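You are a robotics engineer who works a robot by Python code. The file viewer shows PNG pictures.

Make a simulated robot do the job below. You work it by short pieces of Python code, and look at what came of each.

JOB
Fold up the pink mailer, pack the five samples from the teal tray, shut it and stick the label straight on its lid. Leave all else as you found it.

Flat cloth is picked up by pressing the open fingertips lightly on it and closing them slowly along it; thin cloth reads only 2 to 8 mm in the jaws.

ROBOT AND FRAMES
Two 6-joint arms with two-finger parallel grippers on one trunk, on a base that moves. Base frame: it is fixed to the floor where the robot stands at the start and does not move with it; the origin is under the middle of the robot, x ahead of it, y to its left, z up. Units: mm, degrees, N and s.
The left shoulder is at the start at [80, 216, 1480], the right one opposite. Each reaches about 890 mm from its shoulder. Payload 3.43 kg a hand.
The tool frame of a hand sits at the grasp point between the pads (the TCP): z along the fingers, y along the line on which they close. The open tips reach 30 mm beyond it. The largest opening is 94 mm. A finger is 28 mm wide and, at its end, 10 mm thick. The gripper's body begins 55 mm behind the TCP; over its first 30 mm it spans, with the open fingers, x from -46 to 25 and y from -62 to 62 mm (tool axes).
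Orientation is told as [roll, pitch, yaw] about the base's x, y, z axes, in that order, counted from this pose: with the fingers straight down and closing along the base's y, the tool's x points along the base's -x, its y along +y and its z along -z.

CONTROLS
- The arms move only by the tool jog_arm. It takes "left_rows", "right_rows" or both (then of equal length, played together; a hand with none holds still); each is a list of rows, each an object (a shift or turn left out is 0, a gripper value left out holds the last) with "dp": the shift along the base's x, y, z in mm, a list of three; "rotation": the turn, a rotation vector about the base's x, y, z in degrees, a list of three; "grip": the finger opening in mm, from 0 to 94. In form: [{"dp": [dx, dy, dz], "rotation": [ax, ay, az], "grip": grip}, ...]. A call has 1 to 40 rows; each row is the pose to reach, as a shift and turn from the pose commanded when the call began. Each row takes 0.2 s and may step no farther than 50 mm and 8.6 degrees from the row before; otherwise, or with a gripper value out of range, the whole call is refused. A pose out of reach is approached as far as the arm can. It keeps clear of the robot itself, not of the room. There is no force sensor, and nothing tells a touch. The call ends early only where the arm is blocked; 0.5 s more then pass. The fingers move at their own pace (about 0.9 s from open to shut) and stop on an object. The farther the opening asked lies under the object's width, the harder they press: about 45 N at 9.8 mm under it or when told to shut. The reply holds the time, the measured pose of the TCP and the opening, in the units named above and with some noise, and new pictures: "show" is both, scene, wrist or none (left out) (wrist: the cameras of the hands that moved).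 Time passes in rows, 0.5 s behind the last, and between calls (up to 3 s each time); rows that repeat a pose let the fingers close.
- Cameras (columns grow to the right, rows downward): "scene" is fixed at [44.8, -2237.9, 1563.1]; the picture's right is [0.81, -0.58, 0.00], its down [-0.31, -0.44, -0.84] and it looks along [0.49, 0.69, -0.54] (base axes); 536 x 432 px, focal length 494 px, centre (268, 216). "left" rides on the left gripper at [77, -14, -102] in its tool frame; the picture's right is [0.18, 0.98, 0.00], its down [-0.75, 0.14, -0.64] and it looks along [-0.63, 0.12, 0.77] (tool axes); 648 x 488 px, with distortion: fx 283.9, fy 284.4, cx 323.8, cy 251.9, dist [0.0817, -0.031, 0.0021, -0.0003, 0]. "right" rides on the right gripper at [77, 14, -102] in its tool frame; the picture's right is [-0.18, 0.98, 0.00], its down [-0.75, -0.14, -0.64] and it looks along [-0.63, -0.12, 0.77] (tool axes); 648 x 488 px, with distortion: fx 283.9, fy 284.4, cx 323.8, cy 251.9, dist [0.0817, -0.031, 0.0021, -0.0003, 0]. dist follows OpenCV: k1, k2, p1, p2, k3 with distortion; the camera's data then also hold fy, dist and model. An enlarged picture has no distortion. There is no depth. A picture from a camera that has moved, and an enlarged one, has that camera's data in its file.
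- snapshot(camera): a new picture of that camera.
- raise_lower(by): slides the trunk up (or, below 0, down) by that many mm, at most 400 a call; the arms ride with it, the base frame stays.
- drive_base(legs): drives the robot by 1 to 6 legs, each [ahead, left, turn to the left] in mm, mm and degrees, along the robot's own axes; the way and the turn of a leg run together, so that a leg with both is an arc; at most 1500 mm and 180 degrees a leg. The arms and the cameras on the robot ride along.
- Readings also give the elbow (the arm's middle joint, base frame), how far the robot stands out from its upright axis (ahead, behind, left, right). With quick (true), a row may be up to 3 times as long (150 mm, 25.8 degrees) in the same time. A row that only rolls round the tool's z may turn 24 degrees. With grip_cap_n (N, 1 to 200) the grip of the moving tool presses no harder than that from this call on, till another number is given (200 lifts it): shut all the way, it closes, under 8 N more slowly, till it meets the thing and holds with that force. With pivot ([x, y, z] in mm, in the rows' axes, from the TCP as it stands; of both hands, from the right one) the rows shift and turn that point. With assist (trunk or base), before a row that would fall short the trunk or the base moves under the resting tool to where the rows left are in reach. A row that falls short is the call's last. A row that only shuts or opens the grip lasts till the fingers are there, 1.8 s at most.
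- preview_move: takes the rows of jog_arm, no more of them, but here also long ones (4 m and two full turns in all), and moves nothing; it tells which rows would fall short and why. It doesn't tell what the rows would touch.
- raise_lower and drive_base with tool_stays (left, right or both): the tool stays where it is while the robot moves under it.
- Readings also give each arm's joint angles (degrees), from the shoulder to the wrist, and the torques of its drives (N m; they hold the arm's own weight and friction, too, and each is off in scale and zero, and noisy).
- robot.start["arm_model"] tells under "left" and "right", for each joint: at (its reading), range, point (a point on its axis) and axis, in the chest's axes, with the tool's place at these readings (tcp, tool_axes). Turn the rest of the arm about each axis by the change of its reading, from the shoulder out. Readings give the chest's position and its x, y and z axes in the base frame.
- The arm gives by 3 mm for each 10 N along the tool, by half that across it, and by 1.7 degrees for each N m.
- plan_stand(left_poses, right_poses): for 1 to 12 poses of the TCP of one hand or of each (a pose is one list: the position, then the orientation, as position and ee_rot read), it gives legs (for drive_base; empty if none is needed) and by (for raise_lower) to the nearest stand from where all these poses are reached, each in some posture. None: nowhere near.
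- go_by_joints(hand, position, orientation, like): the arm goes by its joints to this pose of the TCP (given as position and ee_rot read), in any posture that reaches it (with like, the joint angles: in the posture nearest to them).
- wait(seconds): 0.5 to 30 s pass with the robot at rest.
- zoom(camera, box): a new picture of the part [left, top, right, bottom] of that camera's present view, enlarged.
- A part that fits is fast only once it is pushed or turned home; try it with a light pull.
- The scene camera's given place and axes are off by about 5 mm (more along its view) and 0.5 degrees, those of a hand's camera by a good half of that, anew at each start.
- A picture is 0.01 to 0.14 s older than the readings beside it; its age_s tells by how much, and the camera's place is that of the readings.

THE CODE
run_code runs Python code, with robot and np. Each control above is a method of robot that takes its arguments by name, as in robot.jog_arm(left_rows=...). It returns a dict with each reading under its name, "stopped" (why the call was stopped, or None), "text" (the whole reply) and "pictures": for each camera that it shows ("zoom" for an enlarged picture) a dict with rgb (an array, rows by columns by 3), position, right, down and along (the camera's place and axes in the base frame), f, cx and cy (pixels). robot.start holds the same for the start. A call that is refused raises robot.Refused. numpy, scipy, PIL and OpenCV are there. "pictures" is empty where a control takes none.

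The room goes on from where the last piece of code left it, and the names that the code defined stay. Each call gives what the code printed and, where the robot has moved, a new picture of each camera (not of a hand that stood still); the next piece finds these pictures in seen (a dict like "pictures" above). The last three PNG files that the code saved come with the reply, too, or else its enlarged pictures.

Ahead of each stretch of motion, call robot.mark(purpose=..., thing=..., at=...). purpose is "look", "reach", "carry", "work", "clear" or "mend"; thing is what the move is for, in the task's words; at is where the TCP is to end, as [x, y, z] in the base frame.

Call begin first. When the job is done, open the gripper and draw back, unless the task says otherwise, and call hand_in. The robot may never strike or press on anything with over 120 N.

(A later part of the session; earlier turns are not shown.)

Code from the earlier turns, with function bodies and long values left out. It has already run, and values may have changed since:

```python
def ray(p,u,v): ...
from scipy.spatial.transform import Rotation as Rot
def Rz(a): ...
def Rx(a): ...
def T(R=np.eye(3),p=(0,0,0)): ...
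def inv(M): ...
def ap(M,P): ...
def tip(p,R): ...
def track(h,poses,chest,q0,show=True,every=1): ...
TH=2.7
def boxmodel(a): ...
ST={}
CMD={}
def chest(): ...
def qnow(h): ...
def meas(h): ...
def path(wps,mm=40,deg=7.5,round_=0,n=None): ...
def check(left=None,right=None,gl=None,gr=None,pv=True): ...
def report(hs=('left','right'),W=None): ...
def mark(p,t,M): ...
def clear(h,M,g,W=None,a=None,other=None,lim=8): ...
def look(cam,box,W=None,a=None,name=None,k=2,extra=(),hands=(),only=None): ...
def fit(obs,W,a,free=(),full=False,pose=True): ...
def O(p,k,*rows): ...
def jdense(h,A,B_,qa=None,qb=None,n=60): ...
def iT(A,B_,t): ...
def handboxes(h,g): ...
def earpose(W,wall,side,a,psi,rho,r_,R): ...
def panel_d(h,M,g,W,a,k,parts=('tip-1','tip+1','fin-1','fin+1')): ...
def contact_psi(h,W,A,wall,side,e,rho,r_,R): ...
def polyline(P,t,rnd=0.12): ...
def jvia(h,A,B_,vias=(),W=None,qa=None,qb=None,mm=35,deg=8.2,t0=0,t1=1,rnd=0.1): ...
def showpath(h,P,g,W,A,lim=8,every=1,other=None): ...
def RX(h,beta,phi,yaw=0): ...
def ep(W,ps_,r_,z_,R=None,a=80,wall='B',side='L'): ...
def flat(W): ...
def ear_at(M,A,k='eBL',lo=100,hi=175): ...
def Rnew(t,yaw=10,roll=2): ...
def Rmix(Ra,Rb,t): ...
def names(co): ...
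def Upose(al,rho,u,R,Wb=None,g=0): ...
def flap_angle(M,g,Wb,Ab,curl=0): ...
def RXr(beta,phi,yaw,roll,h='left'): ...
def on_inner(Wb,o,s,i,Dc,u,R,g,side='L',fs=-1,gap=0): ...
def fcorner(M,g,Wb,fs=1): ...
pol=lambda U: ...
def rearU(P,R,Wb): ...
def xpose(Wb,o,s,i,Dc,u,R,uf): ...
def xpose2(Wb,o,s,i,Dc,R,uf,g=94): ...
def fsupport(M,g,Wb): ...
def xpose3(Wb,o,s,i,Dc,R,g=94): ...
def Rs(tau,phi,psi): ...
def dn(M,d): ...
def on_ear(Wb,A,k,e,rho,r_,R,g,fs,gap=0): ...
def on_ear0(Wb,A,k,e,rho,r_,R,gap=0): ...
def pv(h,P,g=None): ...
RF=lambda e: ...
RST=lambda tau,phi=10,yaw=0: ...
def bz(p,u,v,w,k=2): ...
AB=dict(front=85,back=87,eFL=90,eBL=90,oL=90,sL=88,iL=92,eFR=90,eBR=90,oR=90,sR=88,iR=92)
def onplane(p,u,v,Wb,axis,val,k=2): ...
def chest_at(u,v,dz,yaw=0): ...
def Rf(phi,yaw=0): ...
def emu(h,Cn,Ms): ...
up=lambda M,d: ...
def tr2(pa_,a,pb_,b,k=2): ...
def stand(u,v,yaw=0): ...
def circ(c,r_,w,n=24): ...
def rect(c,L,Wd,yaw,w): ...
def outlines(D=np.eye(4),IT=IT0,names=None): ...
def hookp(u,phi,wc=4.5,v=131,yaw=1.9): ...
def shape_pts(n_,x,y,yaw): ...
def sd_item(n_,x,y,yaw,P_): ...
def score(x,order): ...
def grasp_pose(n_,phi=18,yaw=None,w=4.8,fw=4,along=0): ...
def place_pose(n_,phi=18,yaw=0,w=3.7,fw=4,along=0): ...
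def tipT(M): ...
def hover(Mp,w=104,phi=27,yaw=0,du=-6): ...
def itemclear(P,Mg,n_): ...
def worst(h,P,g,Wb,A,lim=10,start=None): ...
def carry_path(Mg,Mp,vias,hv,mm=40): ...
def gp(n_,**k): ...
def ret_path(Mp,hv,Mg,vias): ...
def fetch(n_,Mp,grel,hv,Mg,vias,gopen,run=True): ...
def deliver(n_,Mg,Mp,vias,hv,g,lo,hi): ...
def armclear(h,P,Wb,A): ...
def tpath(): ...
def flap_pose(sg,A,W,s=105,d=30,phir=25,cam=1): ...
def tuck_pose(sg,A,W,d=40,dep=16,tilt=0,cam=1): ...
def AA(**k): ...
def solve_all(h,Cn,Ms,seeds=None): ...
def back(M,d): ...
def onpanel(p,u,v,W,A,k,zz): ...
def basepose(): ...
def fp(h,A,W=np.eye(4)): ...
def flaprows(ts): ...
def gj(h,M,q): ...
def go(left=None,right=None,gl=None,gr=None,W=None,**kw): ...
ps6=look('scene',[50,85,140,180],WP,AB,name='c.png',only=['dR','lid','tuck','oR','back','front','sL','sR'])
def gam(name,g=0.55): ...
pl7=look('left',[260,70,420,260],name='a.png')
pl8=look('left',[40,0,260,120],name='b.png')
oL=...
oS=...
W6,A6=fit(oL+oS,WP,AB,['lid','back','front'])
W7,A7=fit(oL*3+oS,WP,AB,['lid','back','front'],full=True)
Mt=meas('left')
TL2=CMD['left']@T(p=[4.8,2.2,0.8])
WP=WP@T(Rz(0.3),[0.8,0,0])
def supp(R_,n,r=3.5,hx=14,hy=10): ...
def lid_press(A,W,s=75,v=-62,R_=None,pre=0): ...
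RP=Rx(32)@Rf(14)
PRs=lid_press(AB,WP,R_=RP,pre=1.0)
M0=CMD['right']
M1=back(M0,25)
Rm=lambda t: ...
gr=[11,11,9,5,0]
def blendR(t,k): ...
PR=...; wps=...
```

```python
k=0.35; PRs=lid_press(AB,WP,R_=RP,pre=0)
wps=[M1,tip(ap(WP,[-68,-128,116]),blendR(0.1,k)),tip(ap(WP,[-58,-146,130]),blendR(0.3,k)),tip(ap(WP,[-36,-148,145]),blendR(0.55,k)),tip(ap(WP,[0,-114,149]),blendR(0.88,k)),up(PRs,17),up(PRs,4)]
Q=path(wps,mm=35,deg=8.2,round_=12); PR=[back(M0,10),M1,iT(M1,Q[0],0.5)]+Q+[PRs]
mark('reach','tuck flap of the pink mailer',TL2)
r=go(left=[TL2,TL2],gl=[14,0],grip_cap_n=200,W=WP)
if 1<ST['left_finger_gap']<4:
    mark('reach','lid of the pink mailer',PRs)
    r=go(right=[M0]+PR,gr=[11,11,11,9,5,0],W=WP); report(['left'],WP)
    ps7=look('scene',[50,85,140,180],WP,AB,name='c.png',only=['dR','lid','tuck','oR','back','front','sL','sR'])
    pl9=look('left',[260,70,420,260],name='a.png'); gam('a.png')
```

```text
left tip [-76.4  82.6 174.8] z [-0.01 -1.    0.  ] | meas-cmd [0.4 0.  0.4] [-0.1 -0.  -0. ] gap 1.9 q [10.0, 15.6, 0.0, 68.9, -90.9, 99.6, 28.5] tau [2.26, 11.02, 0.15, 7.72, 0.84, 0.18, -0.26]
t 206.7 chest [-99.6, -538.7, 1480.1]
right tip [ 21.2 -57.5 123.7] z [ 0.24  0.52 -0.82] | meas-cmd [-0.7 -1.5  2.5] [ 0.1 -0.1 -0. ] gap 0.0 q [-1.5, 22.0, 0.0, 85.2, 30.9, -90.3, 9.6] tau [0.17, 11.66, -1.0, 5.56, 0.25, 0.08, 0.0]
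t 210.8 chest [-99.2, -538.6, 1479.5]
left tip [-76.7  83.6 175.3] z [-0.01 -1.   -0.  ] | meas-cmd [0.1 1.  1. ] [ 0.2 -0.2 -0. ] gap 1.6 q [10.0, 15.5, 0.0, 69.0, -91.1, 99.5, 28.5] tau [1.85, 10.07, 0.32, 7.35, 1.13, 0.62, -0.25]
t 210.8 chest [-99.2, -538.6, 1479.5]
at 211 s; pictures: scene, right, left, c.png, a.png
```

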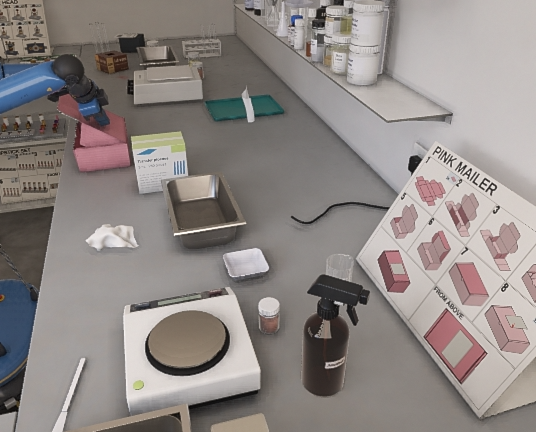

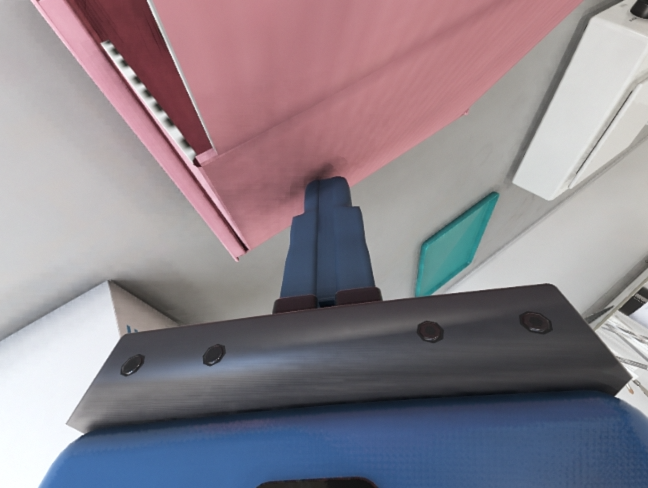

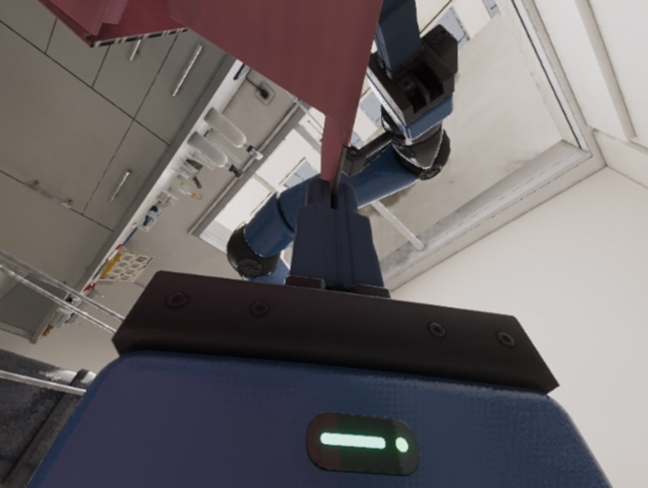

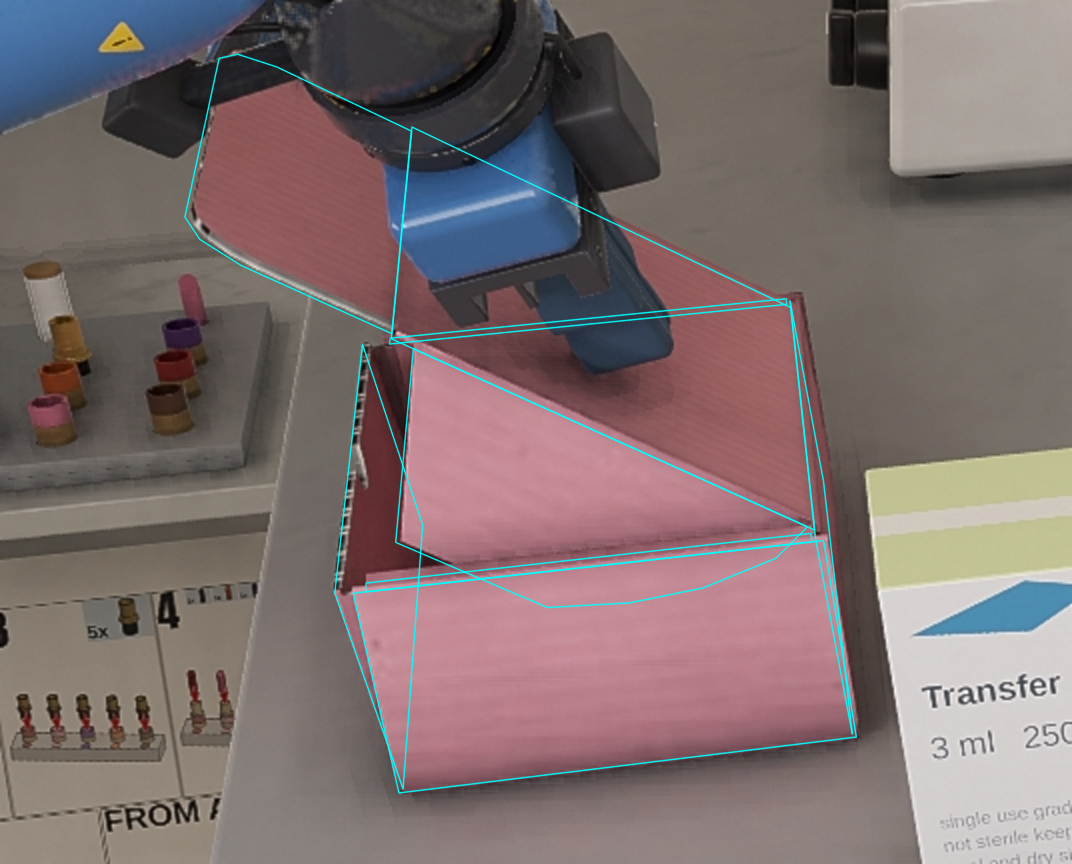

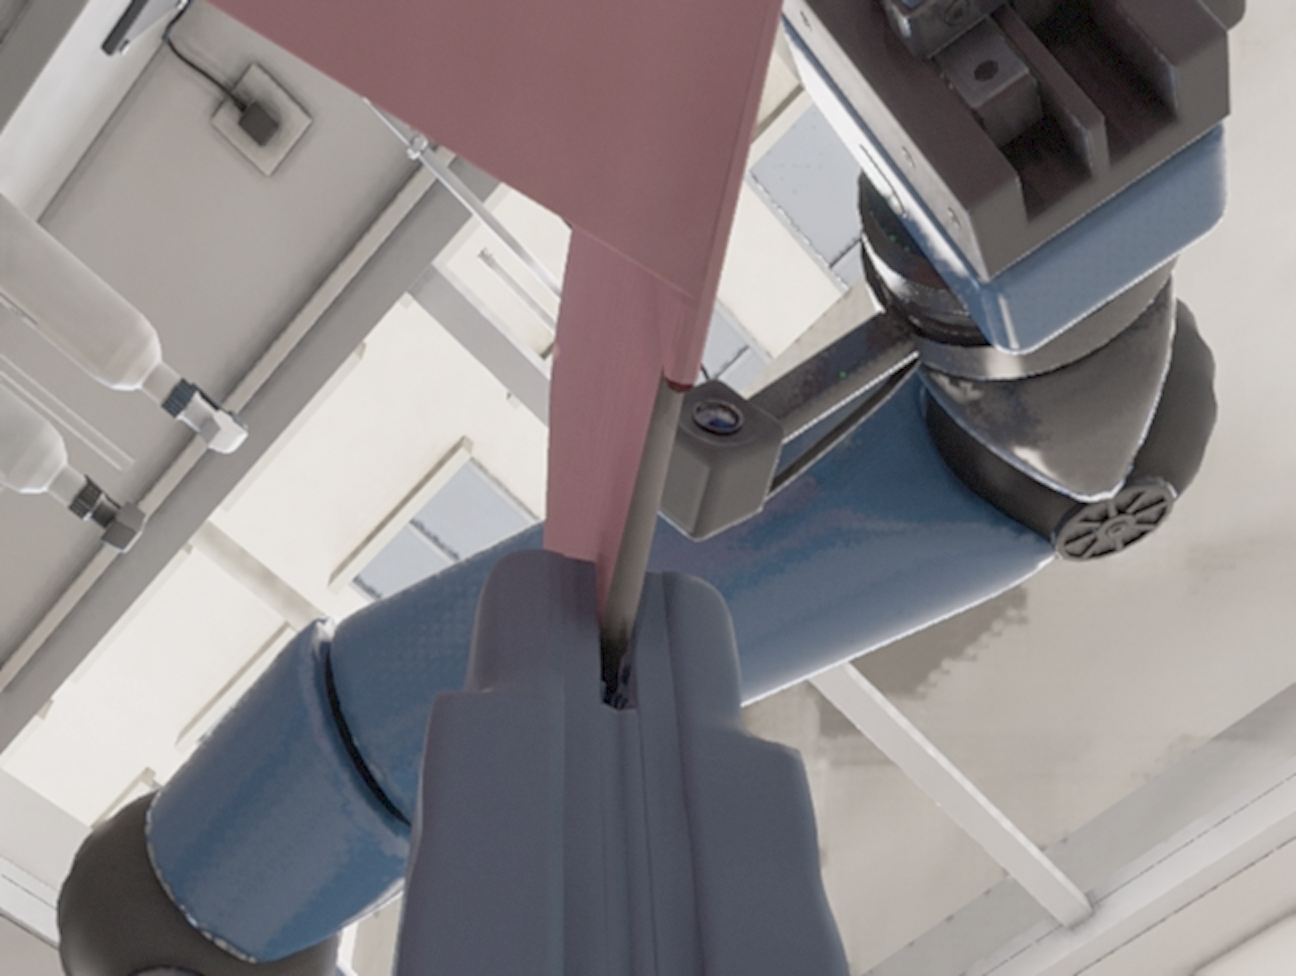

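```python
def toolray(p,u,v,M,z):
    d=ray(p,u/2,v/2); d=d[1] if isinstance(d,tuple) else d
    o_=ap(inv(M),p['position']); d=M[:3,:3].T@d; return o_+d*(z-o_[2])/d[2]
print([toolray(pl9,680,386,meas('left'),z) for z in (9,10.5,12)])
DT=39.8
def tp(A,W=np.eye(4)): return tuck_pose(1,A,W,d=DT,dep=16,cam=-1)
WL=CMD['left']@inv(tp(AB)); print((inv(WP)@WL)[:3,3])
PT=[tp(AA(tuck=b),WL) for b in np.r_[3,np.linspace(10,92,11),97]]
showpath('left',PT[-3:],2.7,WL,AA(tuck=97),lim=0,other=(meas('right'),0))
t_=pv('left',PT); print(t_); check(left=PT,pv=False)
if 'every' in t_:
    mark('work','tuck flap of the pink mailer',PT[-1])
    r=go(left=PT,W=WP); report(['right'],WP); AB['tuck']=97
    ps8=look('scene',[55,100,135,175],WP,AB,name='c.png',only=['dR','lid','tuck','oR','back','front'])
    pl10=look('left',[220,70,440,290],name='a.png'); gam('a.png',0.7)
```

```text
[array([39.17, -1.53,  9.  ]), array([38.66, -1.31, 10.5 ]), array([38.15, -1.1 , 12.  ])]
[ 1.75 -0.81  0.92]
0 [-72.  83. 121.] {'tip-1/tuck': -5.2}
1 [-67.  83. 117.] {'tip-1/tuck': -4.4, 'fin-1/dL': -0.1}
2 [-64.  83. 116.] {'tip+1/tuck': -0.0, 'tip-1/dL': -0.5, 'fin-1/dL': -0.3}
every row is in reach
left 13 rows; margin 16 maxstep [ 0.  1.  3.  0.  0. 10.] err 0.0 end [ 10.  23.  47. -93.  99. -83.]
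left tip [-61.8  83.8 115.9] z [-0. -1. -0.] | meas-cmd [ 0.1  1.3 -0.7] [0.2 0.2 0.2] gap 1.6 q [9.7, 22.5, 0.0, 47.4, -93.4, 98.6, -83.0] tau [0.7, 12.76, 0.1, 7.42, 1.08, 0.39, -0.38]
t 213.7 chest [-99.4, -538.4, 1480.2]
right tip [ 21.7 -57.3 123.5] z [ 0.24  0.51 -0.82] | meas-cmd [-0.2 -1.3  2.4] [-0.1  0.  -0.1] gap 0.0 q [-1.5, 21.9, 0.0, 85.2, 30.8, -90.2, 9.6] tau [0.31, 12.18, -0.92, 5.97, 0.64, 0.31, 0.03]
t 213.7 chest [-99.4, -538.4, 1480.2]
at 214 s; pictures: scene, left, c.png, a.png
```

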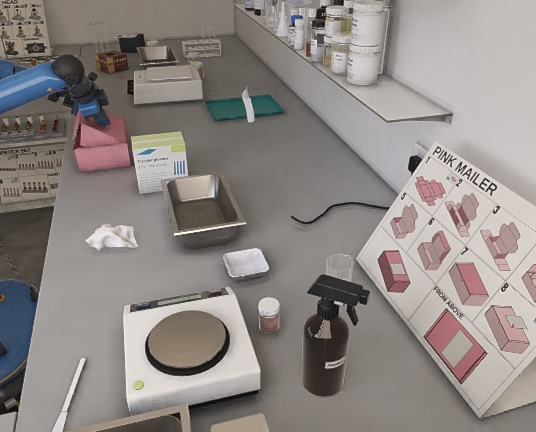

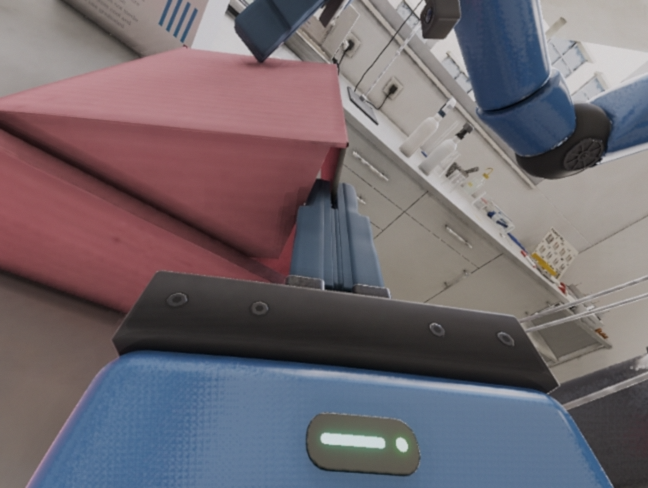

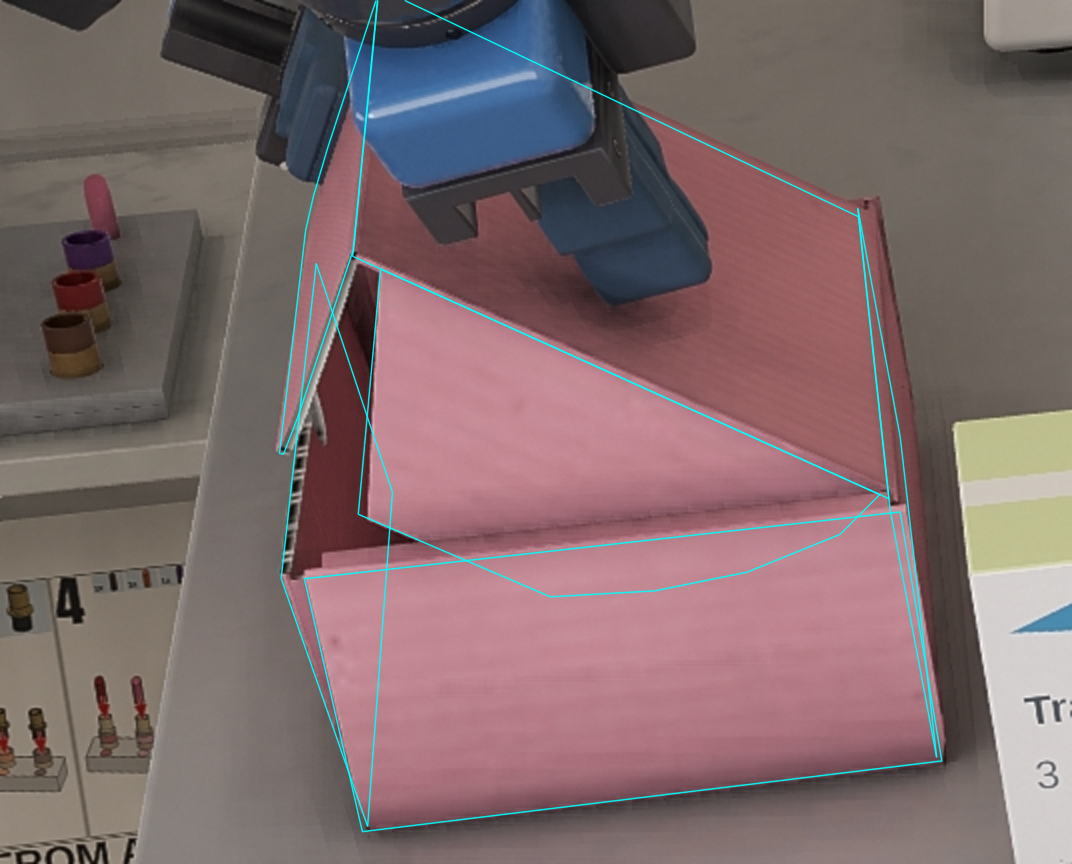

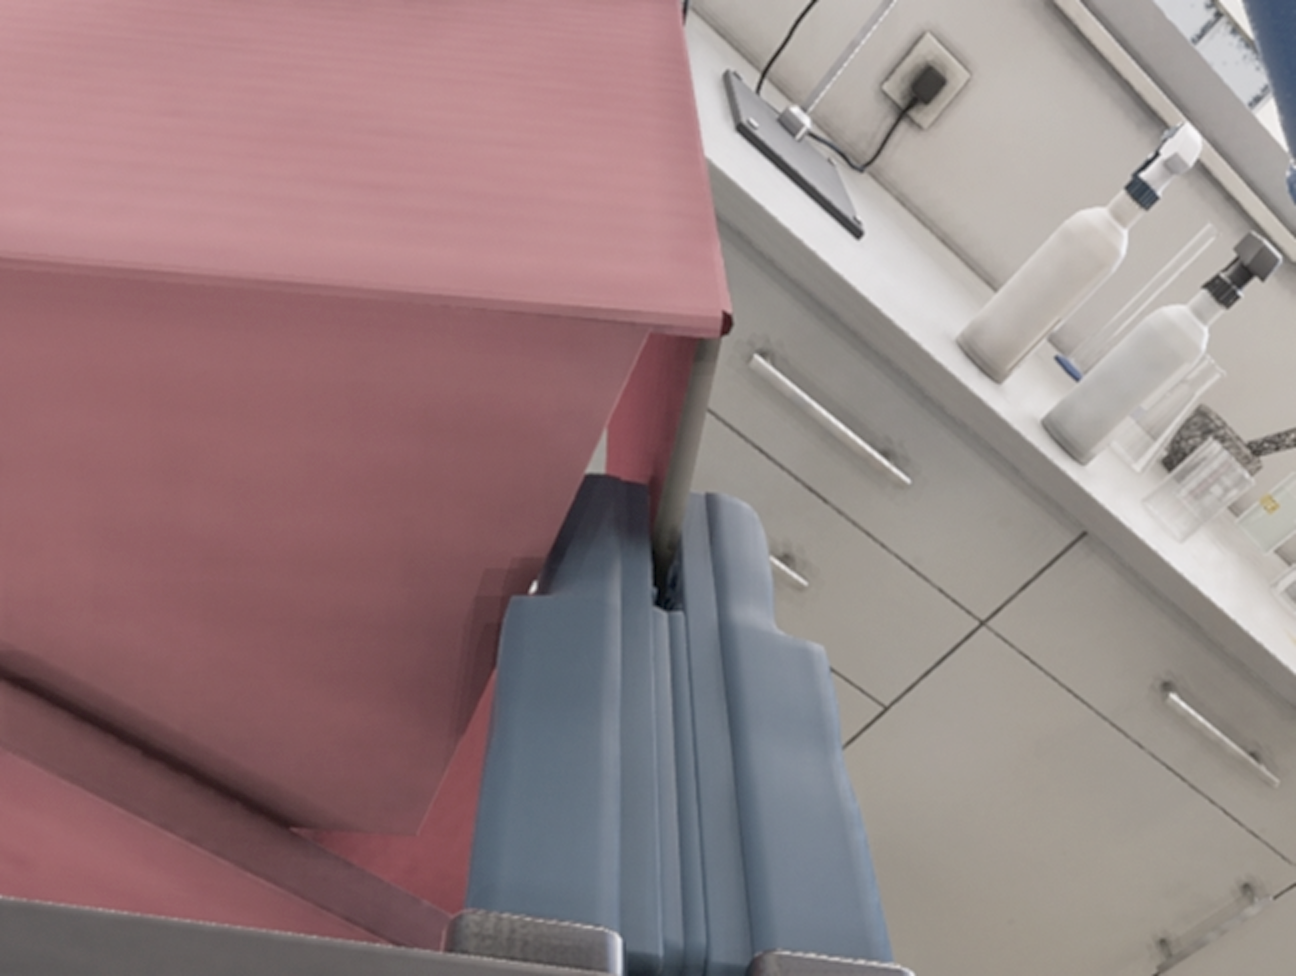

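```python
pl11=look('left',[290,150,350,225],name='a.png'); gam('a.png',0.6)
ps9=look('scene',[66,115,92,155],WP,AB,name='c.png',only=['dR','lid','tuck','oR','front'])
pr9=look('right',[0,0,300,230],WP,AB,name='b.png',only=['dR','lid','tuck','oR','front'])
print('front inner top',ap(boxmodel(AB)['front'][0],[-142.5,0,TH]))
for be in (97,99,101,102):
    print(be,[(th,np.round(ap(boxmodel(AA(tuck=be,lid=th))['tuck'][0],[348.5,0,0])[[0,2]],1)) for th in (55,60,62,64,66,68)])
```

```text
front inner top [-77.08   0.    72.14]
97 [(55, array([-77.2,  93.2])), (60, array([-78.4,  80.2])), (62, array([-78.6,  75. ])), (64, array([-78.6,  69.8])), (66, array([-78.4,  64.6])), (68, array([-78.1,  59.5]))]
99 [(55, array([-75.1,  92.1])), (60, array([-76.3,  79.4])), (62, array([-76.5,  74.2])), (64, array([-76.4,  69.1])), (66, array([-76.2,  64. ])), (68, array([-75.8,  58.9]))]
101 [(55, array([-73.1,  91.1])), (60, array([-74.1,  78.6])), (62, array([-74.3,  73.5])), (64, array([-74.2,  68.5])), (66, array([-74. ,  63.4])), (68, array([-73.6,  58.4]))]
102 [(55, array([-72. ,  90.7])), (60, array([-73.1,  78.2])), (62, array([-73.2,  73.2])), (64, array([-73.1,  68.2])), (66, array([-72.9,  63.2])), (68, array([-72.5,  58.2]))]
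at 214 s; pictures: a.png, c.png, b.png
```

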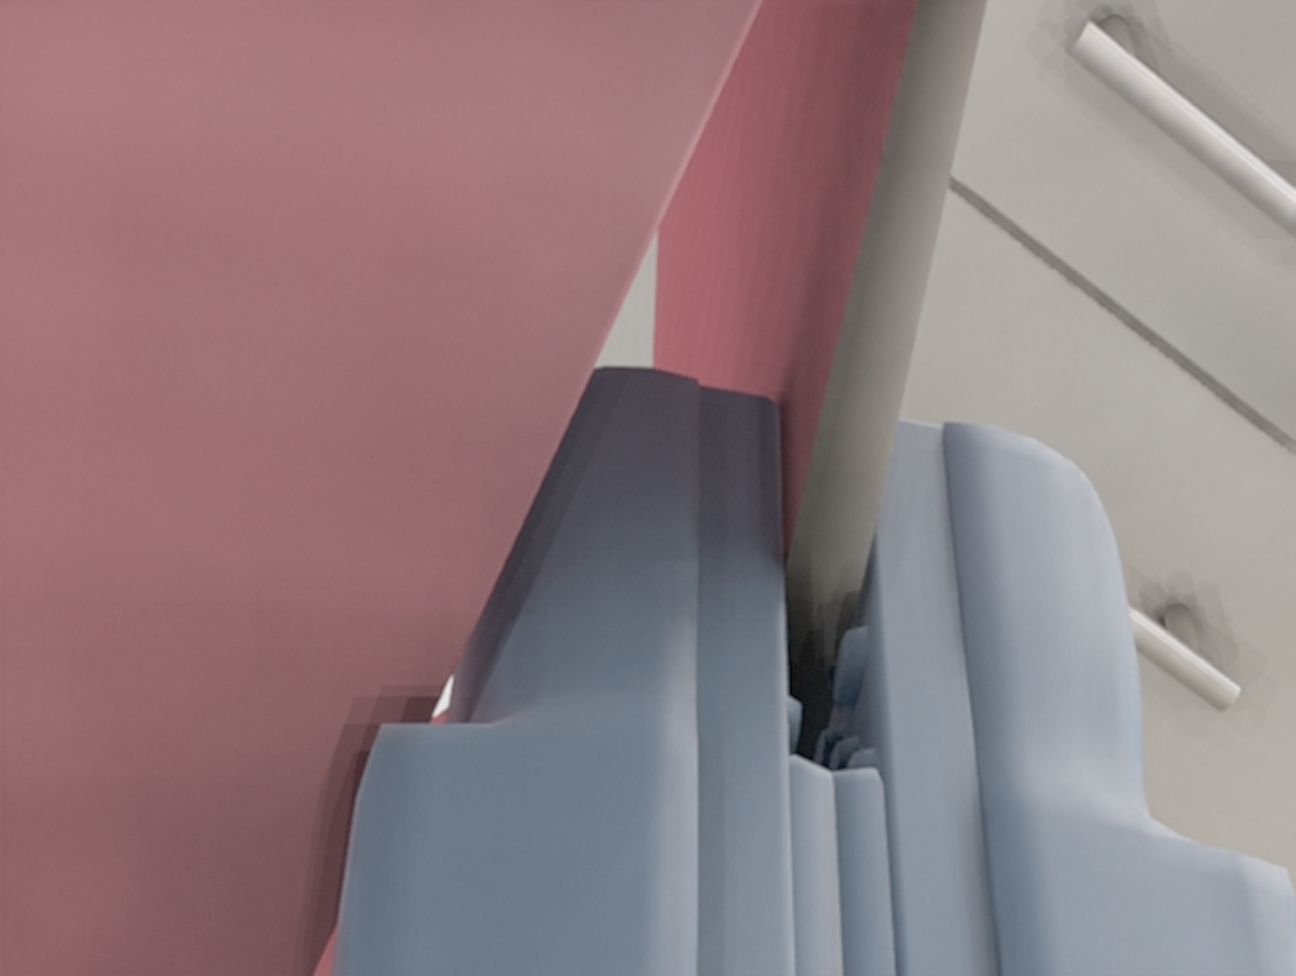

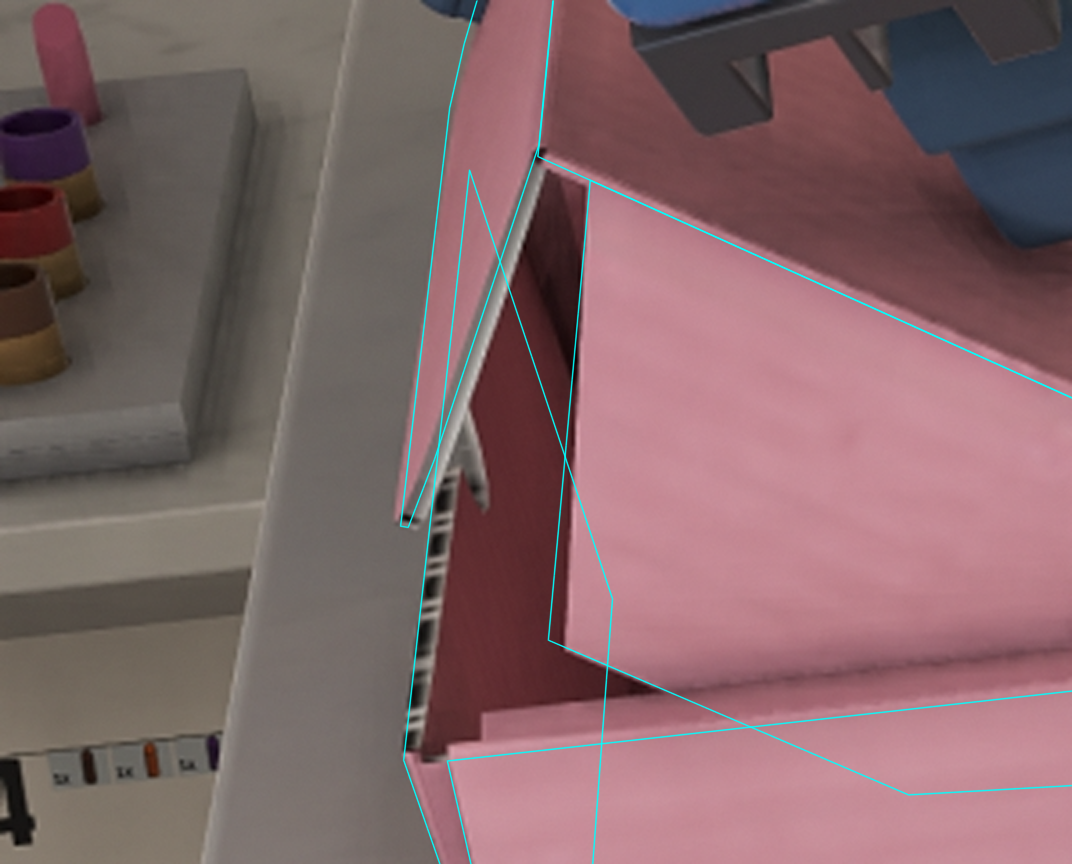

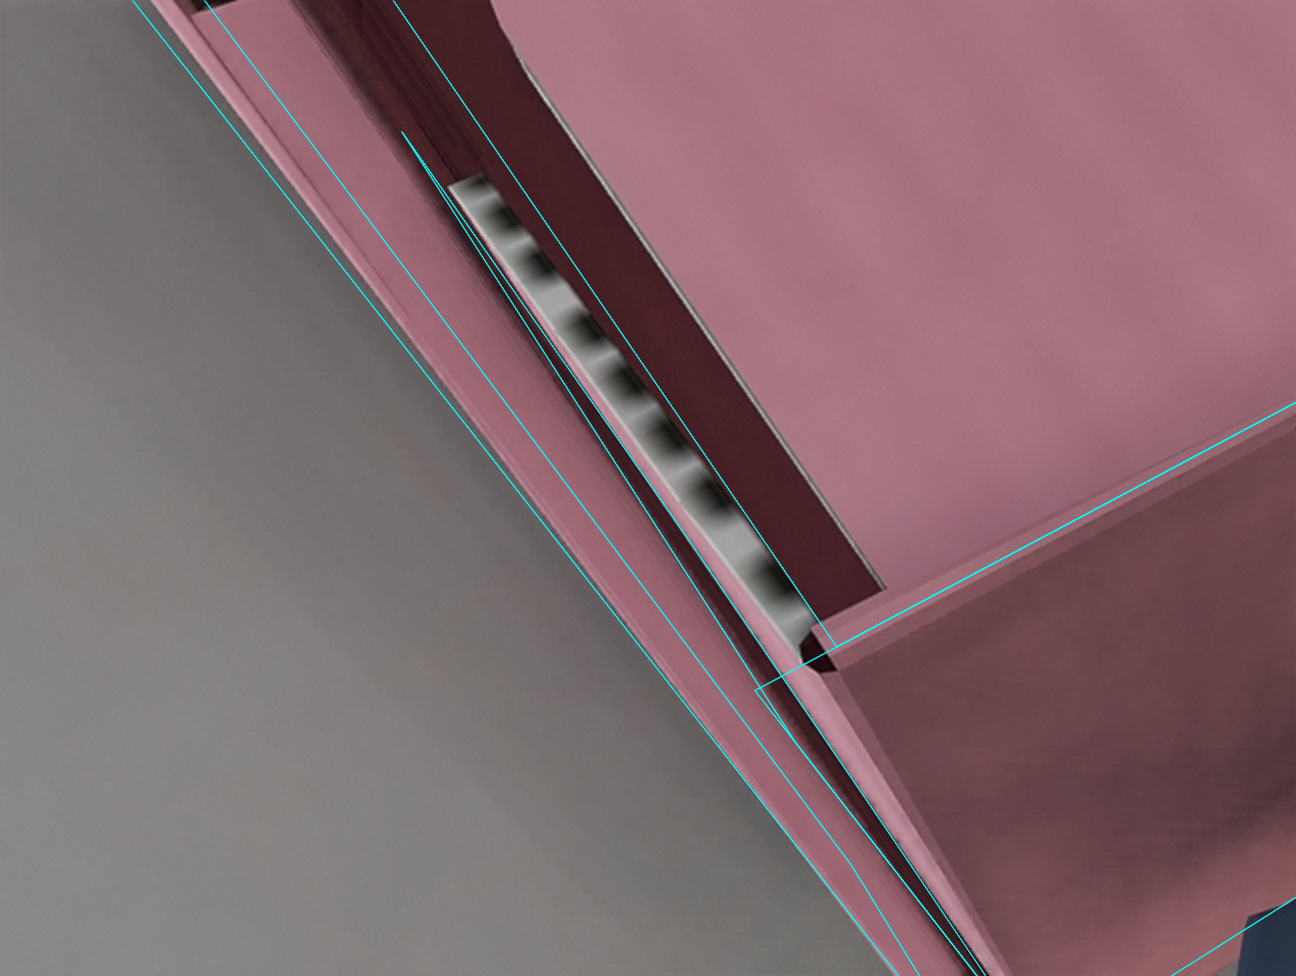

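```python
for th in (63,64,65,66,67):
    A=AA(lid=th,tuck=101); M=tp(A,WP)
    print(th,np.round(ap(boxmodel(A)['tuck'][0],[348.5,0,0]),1),{k:v for k,v in clear('left',M,2.7,WP,A,lim=5).items() if 'tuck' not in k and 'eF' not in k and 'dL' not in k})
print(handboxes('left',2.7))
print(check(left=[tp(AA(lid=th,tuck=101),WL) for th in (57,62,66)]+[back(tp(AA(lid=66,tuck=101),WL),30)]))
```

```text
63 [-74.3   0.   71. ] {'fin-1/oL': 3.9, 'fin-1/sL': 3.6, 'fin-1/iL': 3.6}
64 [-74.2   0.   68.5] {'fin-1/oL': 1.8, 'tip-1/sL': 3.1, 'fin-1/sL': 1.4, 'tip-1/iL': 3.1, 'fin-1/iL': 1.4}
65 [-74.1   0.   66. ] {'fin-1/oL': -0.2, 'fin+1/oL': 3.8, 'tip-1/sL': 1.1, 'fin-1/sL': -0.7, 'tip+1/sL': 4.3, 'fin+1/sL': 4.1, 'tip-1/iL': 1.1, 'fin-1/iL': -0.7, 'tip+1/iL': 4.3, 'fin+1/iL': 4.1}
66 [-74.    0.   63.4] {'tip+1/front': 2.9, 'fin+1/front': 2.9, 'fin-1/oL': -2.3, 'fin+1/oL': 1.4, 'tip-1/sL': 0.2, 'fin-1/sL': -2.4, 'tip+1/sL': 2.4, 'fin+1/sL': 2.1, 'tip-1/iL': 0.2, 'fin-1/iL': -2.3, 'tip+1/iL': 2.4, 'fin+1/iL': 2.1}
67 [-73.8   0.   60.9] {'tip+1/front': 0.4, 'fin+1/front': 0.4, 'fin-1/oL': -4.0, 'fin+1/oL': -1.1, 'tip-1/sL': 0.2, 'fin-1/sL': -4.2, 'tip+1/sL': 1.6, 'fin+1/sL': 1.2, 'tip-1/iL': 0.2, 'fin-1/iL': -2.9, 'tip+1/iL': 1.6, 'fin+1/iL': 1.2}
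{'tip-1': (array([-14.  , -11.35,   8.  ]), array([14.  , -1.35, 30.  ])), 'fin-1': (array([-14.  , -17.35, -55.  ]), array([14.  , -1.35,  8.  ])), 'tip+1': (array([-14.  ,   1.35,   8.  ]), array([14.  , 11.35, 30.  ])), 'fin+1': (array([-14.  ,   1.35, -55.  ]), array([14.  , 17.35,  8.  ])), 'rail': (array([ -25.,  -62., -125.]), array([ 25.,  62., -55.])), 'side': (array([ -46.,  -30., -125.]), array([-25.,  30., -70.])), 'cam': (array([  58.,  -38., -130.]), array([102.,  10., -88.])), 'brk': (array([  25.,  -34., -150.]), array([  80.,    6., -120.])), 'wrist': (array([ -40.,  -40., -205.]), array([  40.,   40., -125.]))}
left 4 rows; margin 14 maxstep [4. 2. 5. 2. 3. 9.] err 0.0 end [  13.   29.   31.  -97.  101. -109.]
every row is in reach
None
at 214 s; pictures: scene
```

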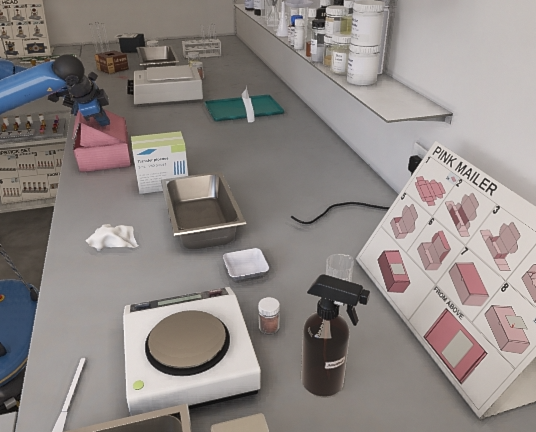

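```python
sq=[(56.5,100),(59.5,101.2),(62.5,101.2),(65,101)]
PLl=[tp(AA(lid=t,tuck=b),WL) for t,b in sq]; PRr=[lid_press(AA(lid=t),WP,R_=RP,pre=0) for t,b in sq]
mark('work','tuck flap of the pink mailer',PLl[-1])
r=go(left=PLl,right=PRr,W=WP); AB.update(lid=65,tuck=101)
ps9=look('scene',[66,125,92,165],WP,AB,name='c.png',only=['dR','lid','tuck','oR','front'])
pr9=look('right',[0,0,400,300],name='b.png')
pl11=look('left',[220,100,440,300],name='a.png'); gam('a.png',0.7)
```

```text
left tip [-63.4  82.2  93.5] z [-0. -1. -0.] | meas-cmd [ 1.4 -0.3  1.9] [0.1 0.6 0.1] gap 1.5 q [9.7, 25.6, 0.0, 37.5, -94.3, 98.1, -103.8] tau [0.2, 12.24, -0.05, 6.18, 1.08, 0.47, -0.71]
right tip [ 15.6 -56.6 112. ] z [ 0.25  0.51 -0.82] | meas-cmd [ 0.8 -0.5  2. ] [-0.1 -0.2 -0.1] gap 0.0 q [-1.5, 20.5, 0.0, 85.4, 30.6, -89.0, 8.9] tau [-0.48, 10.29, -0.85, 5.98, 0.91, -0.09, 0.11]
t 215.2 chest [-99.4, -538.2, 1480.1]
at 215 s; pictures: scene, right, left, c.png, b.png, a.png
```

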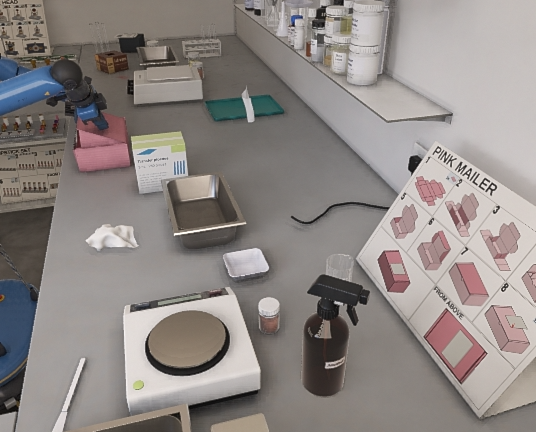

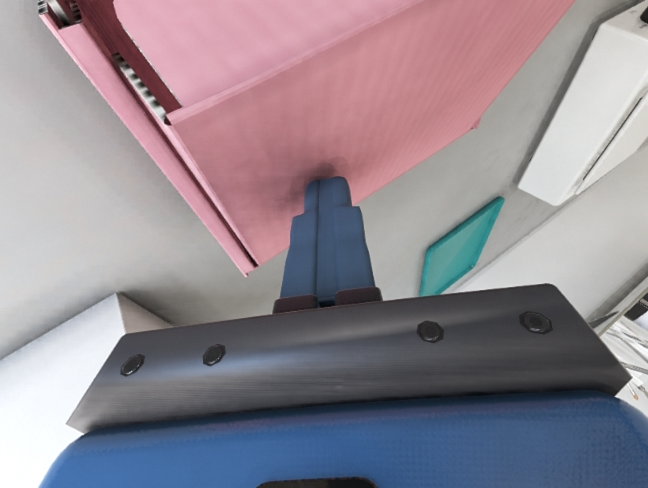

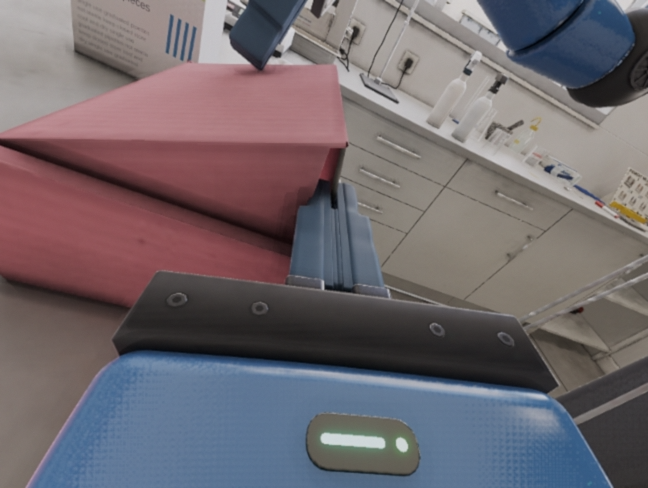

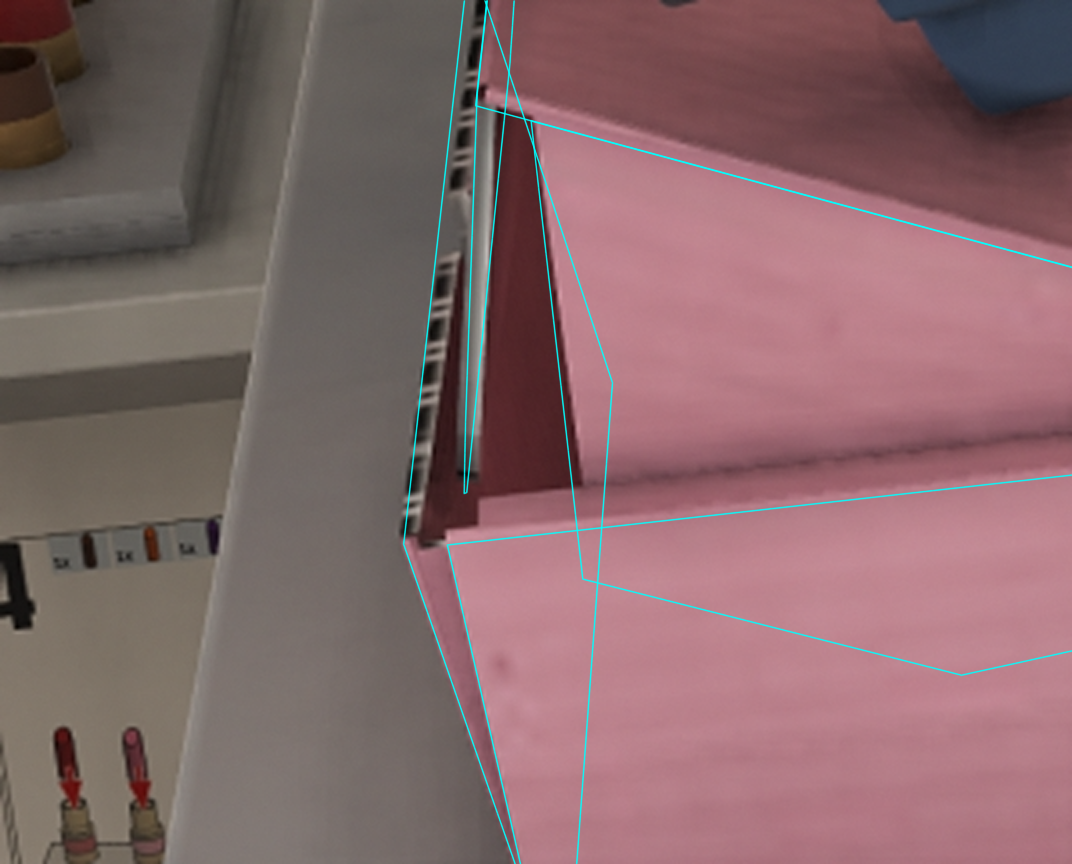

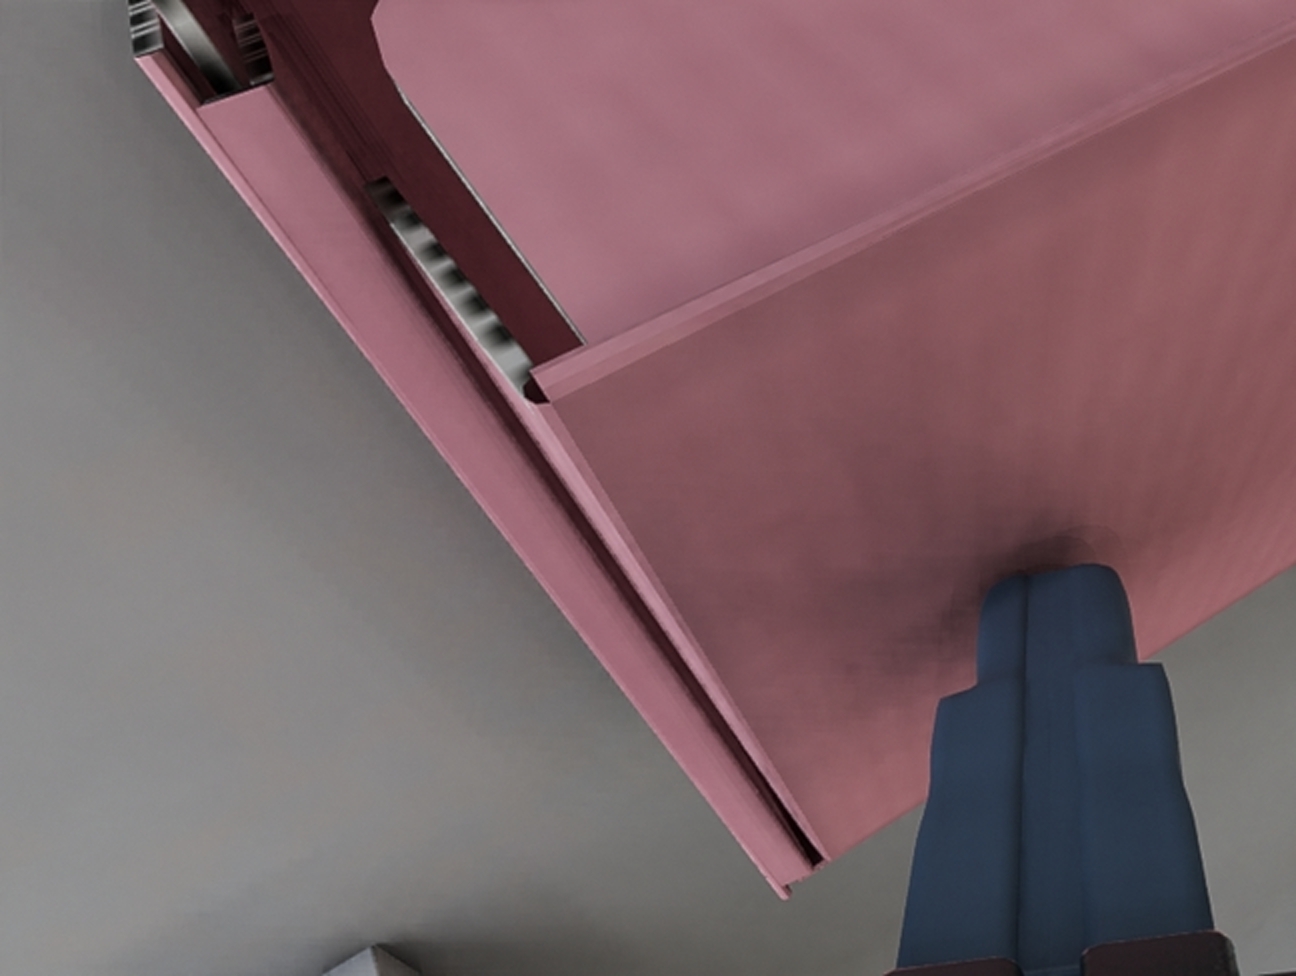

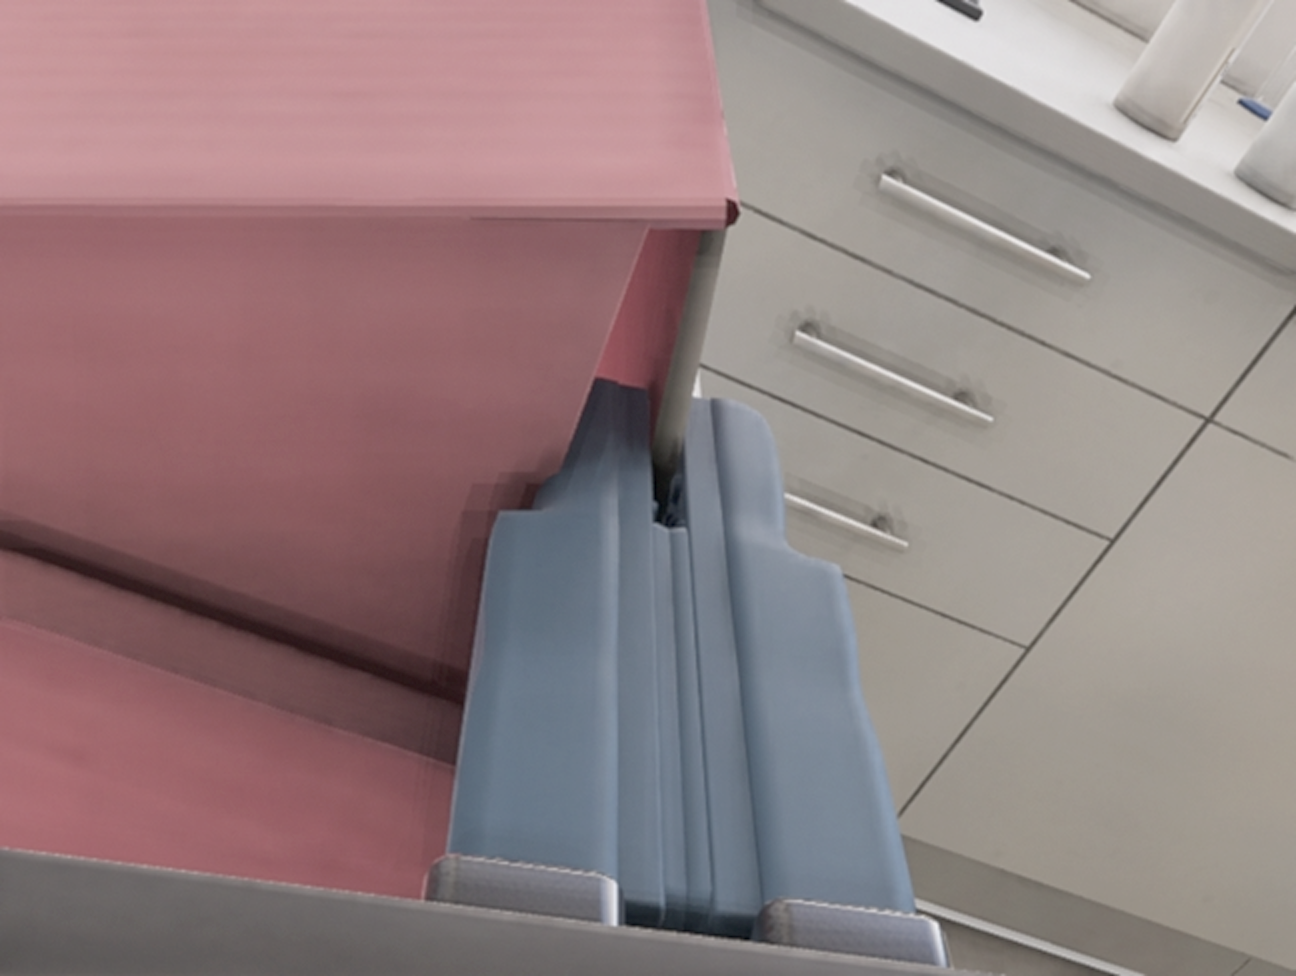

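```python
L0=CMD['left']; print('tool y in box frame',(inv(WP)@L0)[:3,1])
L1=T(p=[0,0,1.2])@L0@T(p=[0,3.5,0]); L2=T(p=[0,0,1])@back(L1,14); L3=T(p=[0,0,4])@back(L1,34)
R1=lid_press(AA(lid=65),WP,R_=RP,pre=2.0)
print(pv('left',[L1,L2,L3]))
mark('clear','tuck flap of the pink mailer',L3)
r=go(left=[L0,L1,L1,L2,L3],right=[R1],gl=[None,7.5],W=WP)
ps9=look('scene',[66,125,92,165],WP,AB,name='c.png',only=['dR','lid','tuck','oR','front'])
pl11=look('left',[120,60,440,300],name='a.png'); gam('a.png',0.7)
```

```text
tool y in box frame [-0.97  0.01  0.22]
every row is in reach
left tip [-66.1 115.5  98.5] z [-0.01 -1.   -0.  ] | meas-cmd [ 2.  -1.1  0.9] [ 0.  -0.1 -0.2] gap 7.1 q [13.8, 25.6, 0.0, 38.5, -96.0, 102.1, -103.5] tau [2.3, 12.09, 0.41, 5.85, 0.94, 0.76, -0.32]
right tip [ 13.3 -55.9 108.6] z [ 0.24  0.51 -0.82] | meas-cmd [-0.6  0.1  0.4] [ 0.  0. -0.] gap 0.0 q [-1.6, 20.2, 0.0, 85.1, 30.7, -88.6, 8.8] tau [0.63, 13.36, -0.76, 8.03, 0.67, 0.58, 0.04]
t 216.7 chest [-99.1, -538.7, 1480.1]
at 217 s; pictures: scene, right, left, c.png, a.png
```

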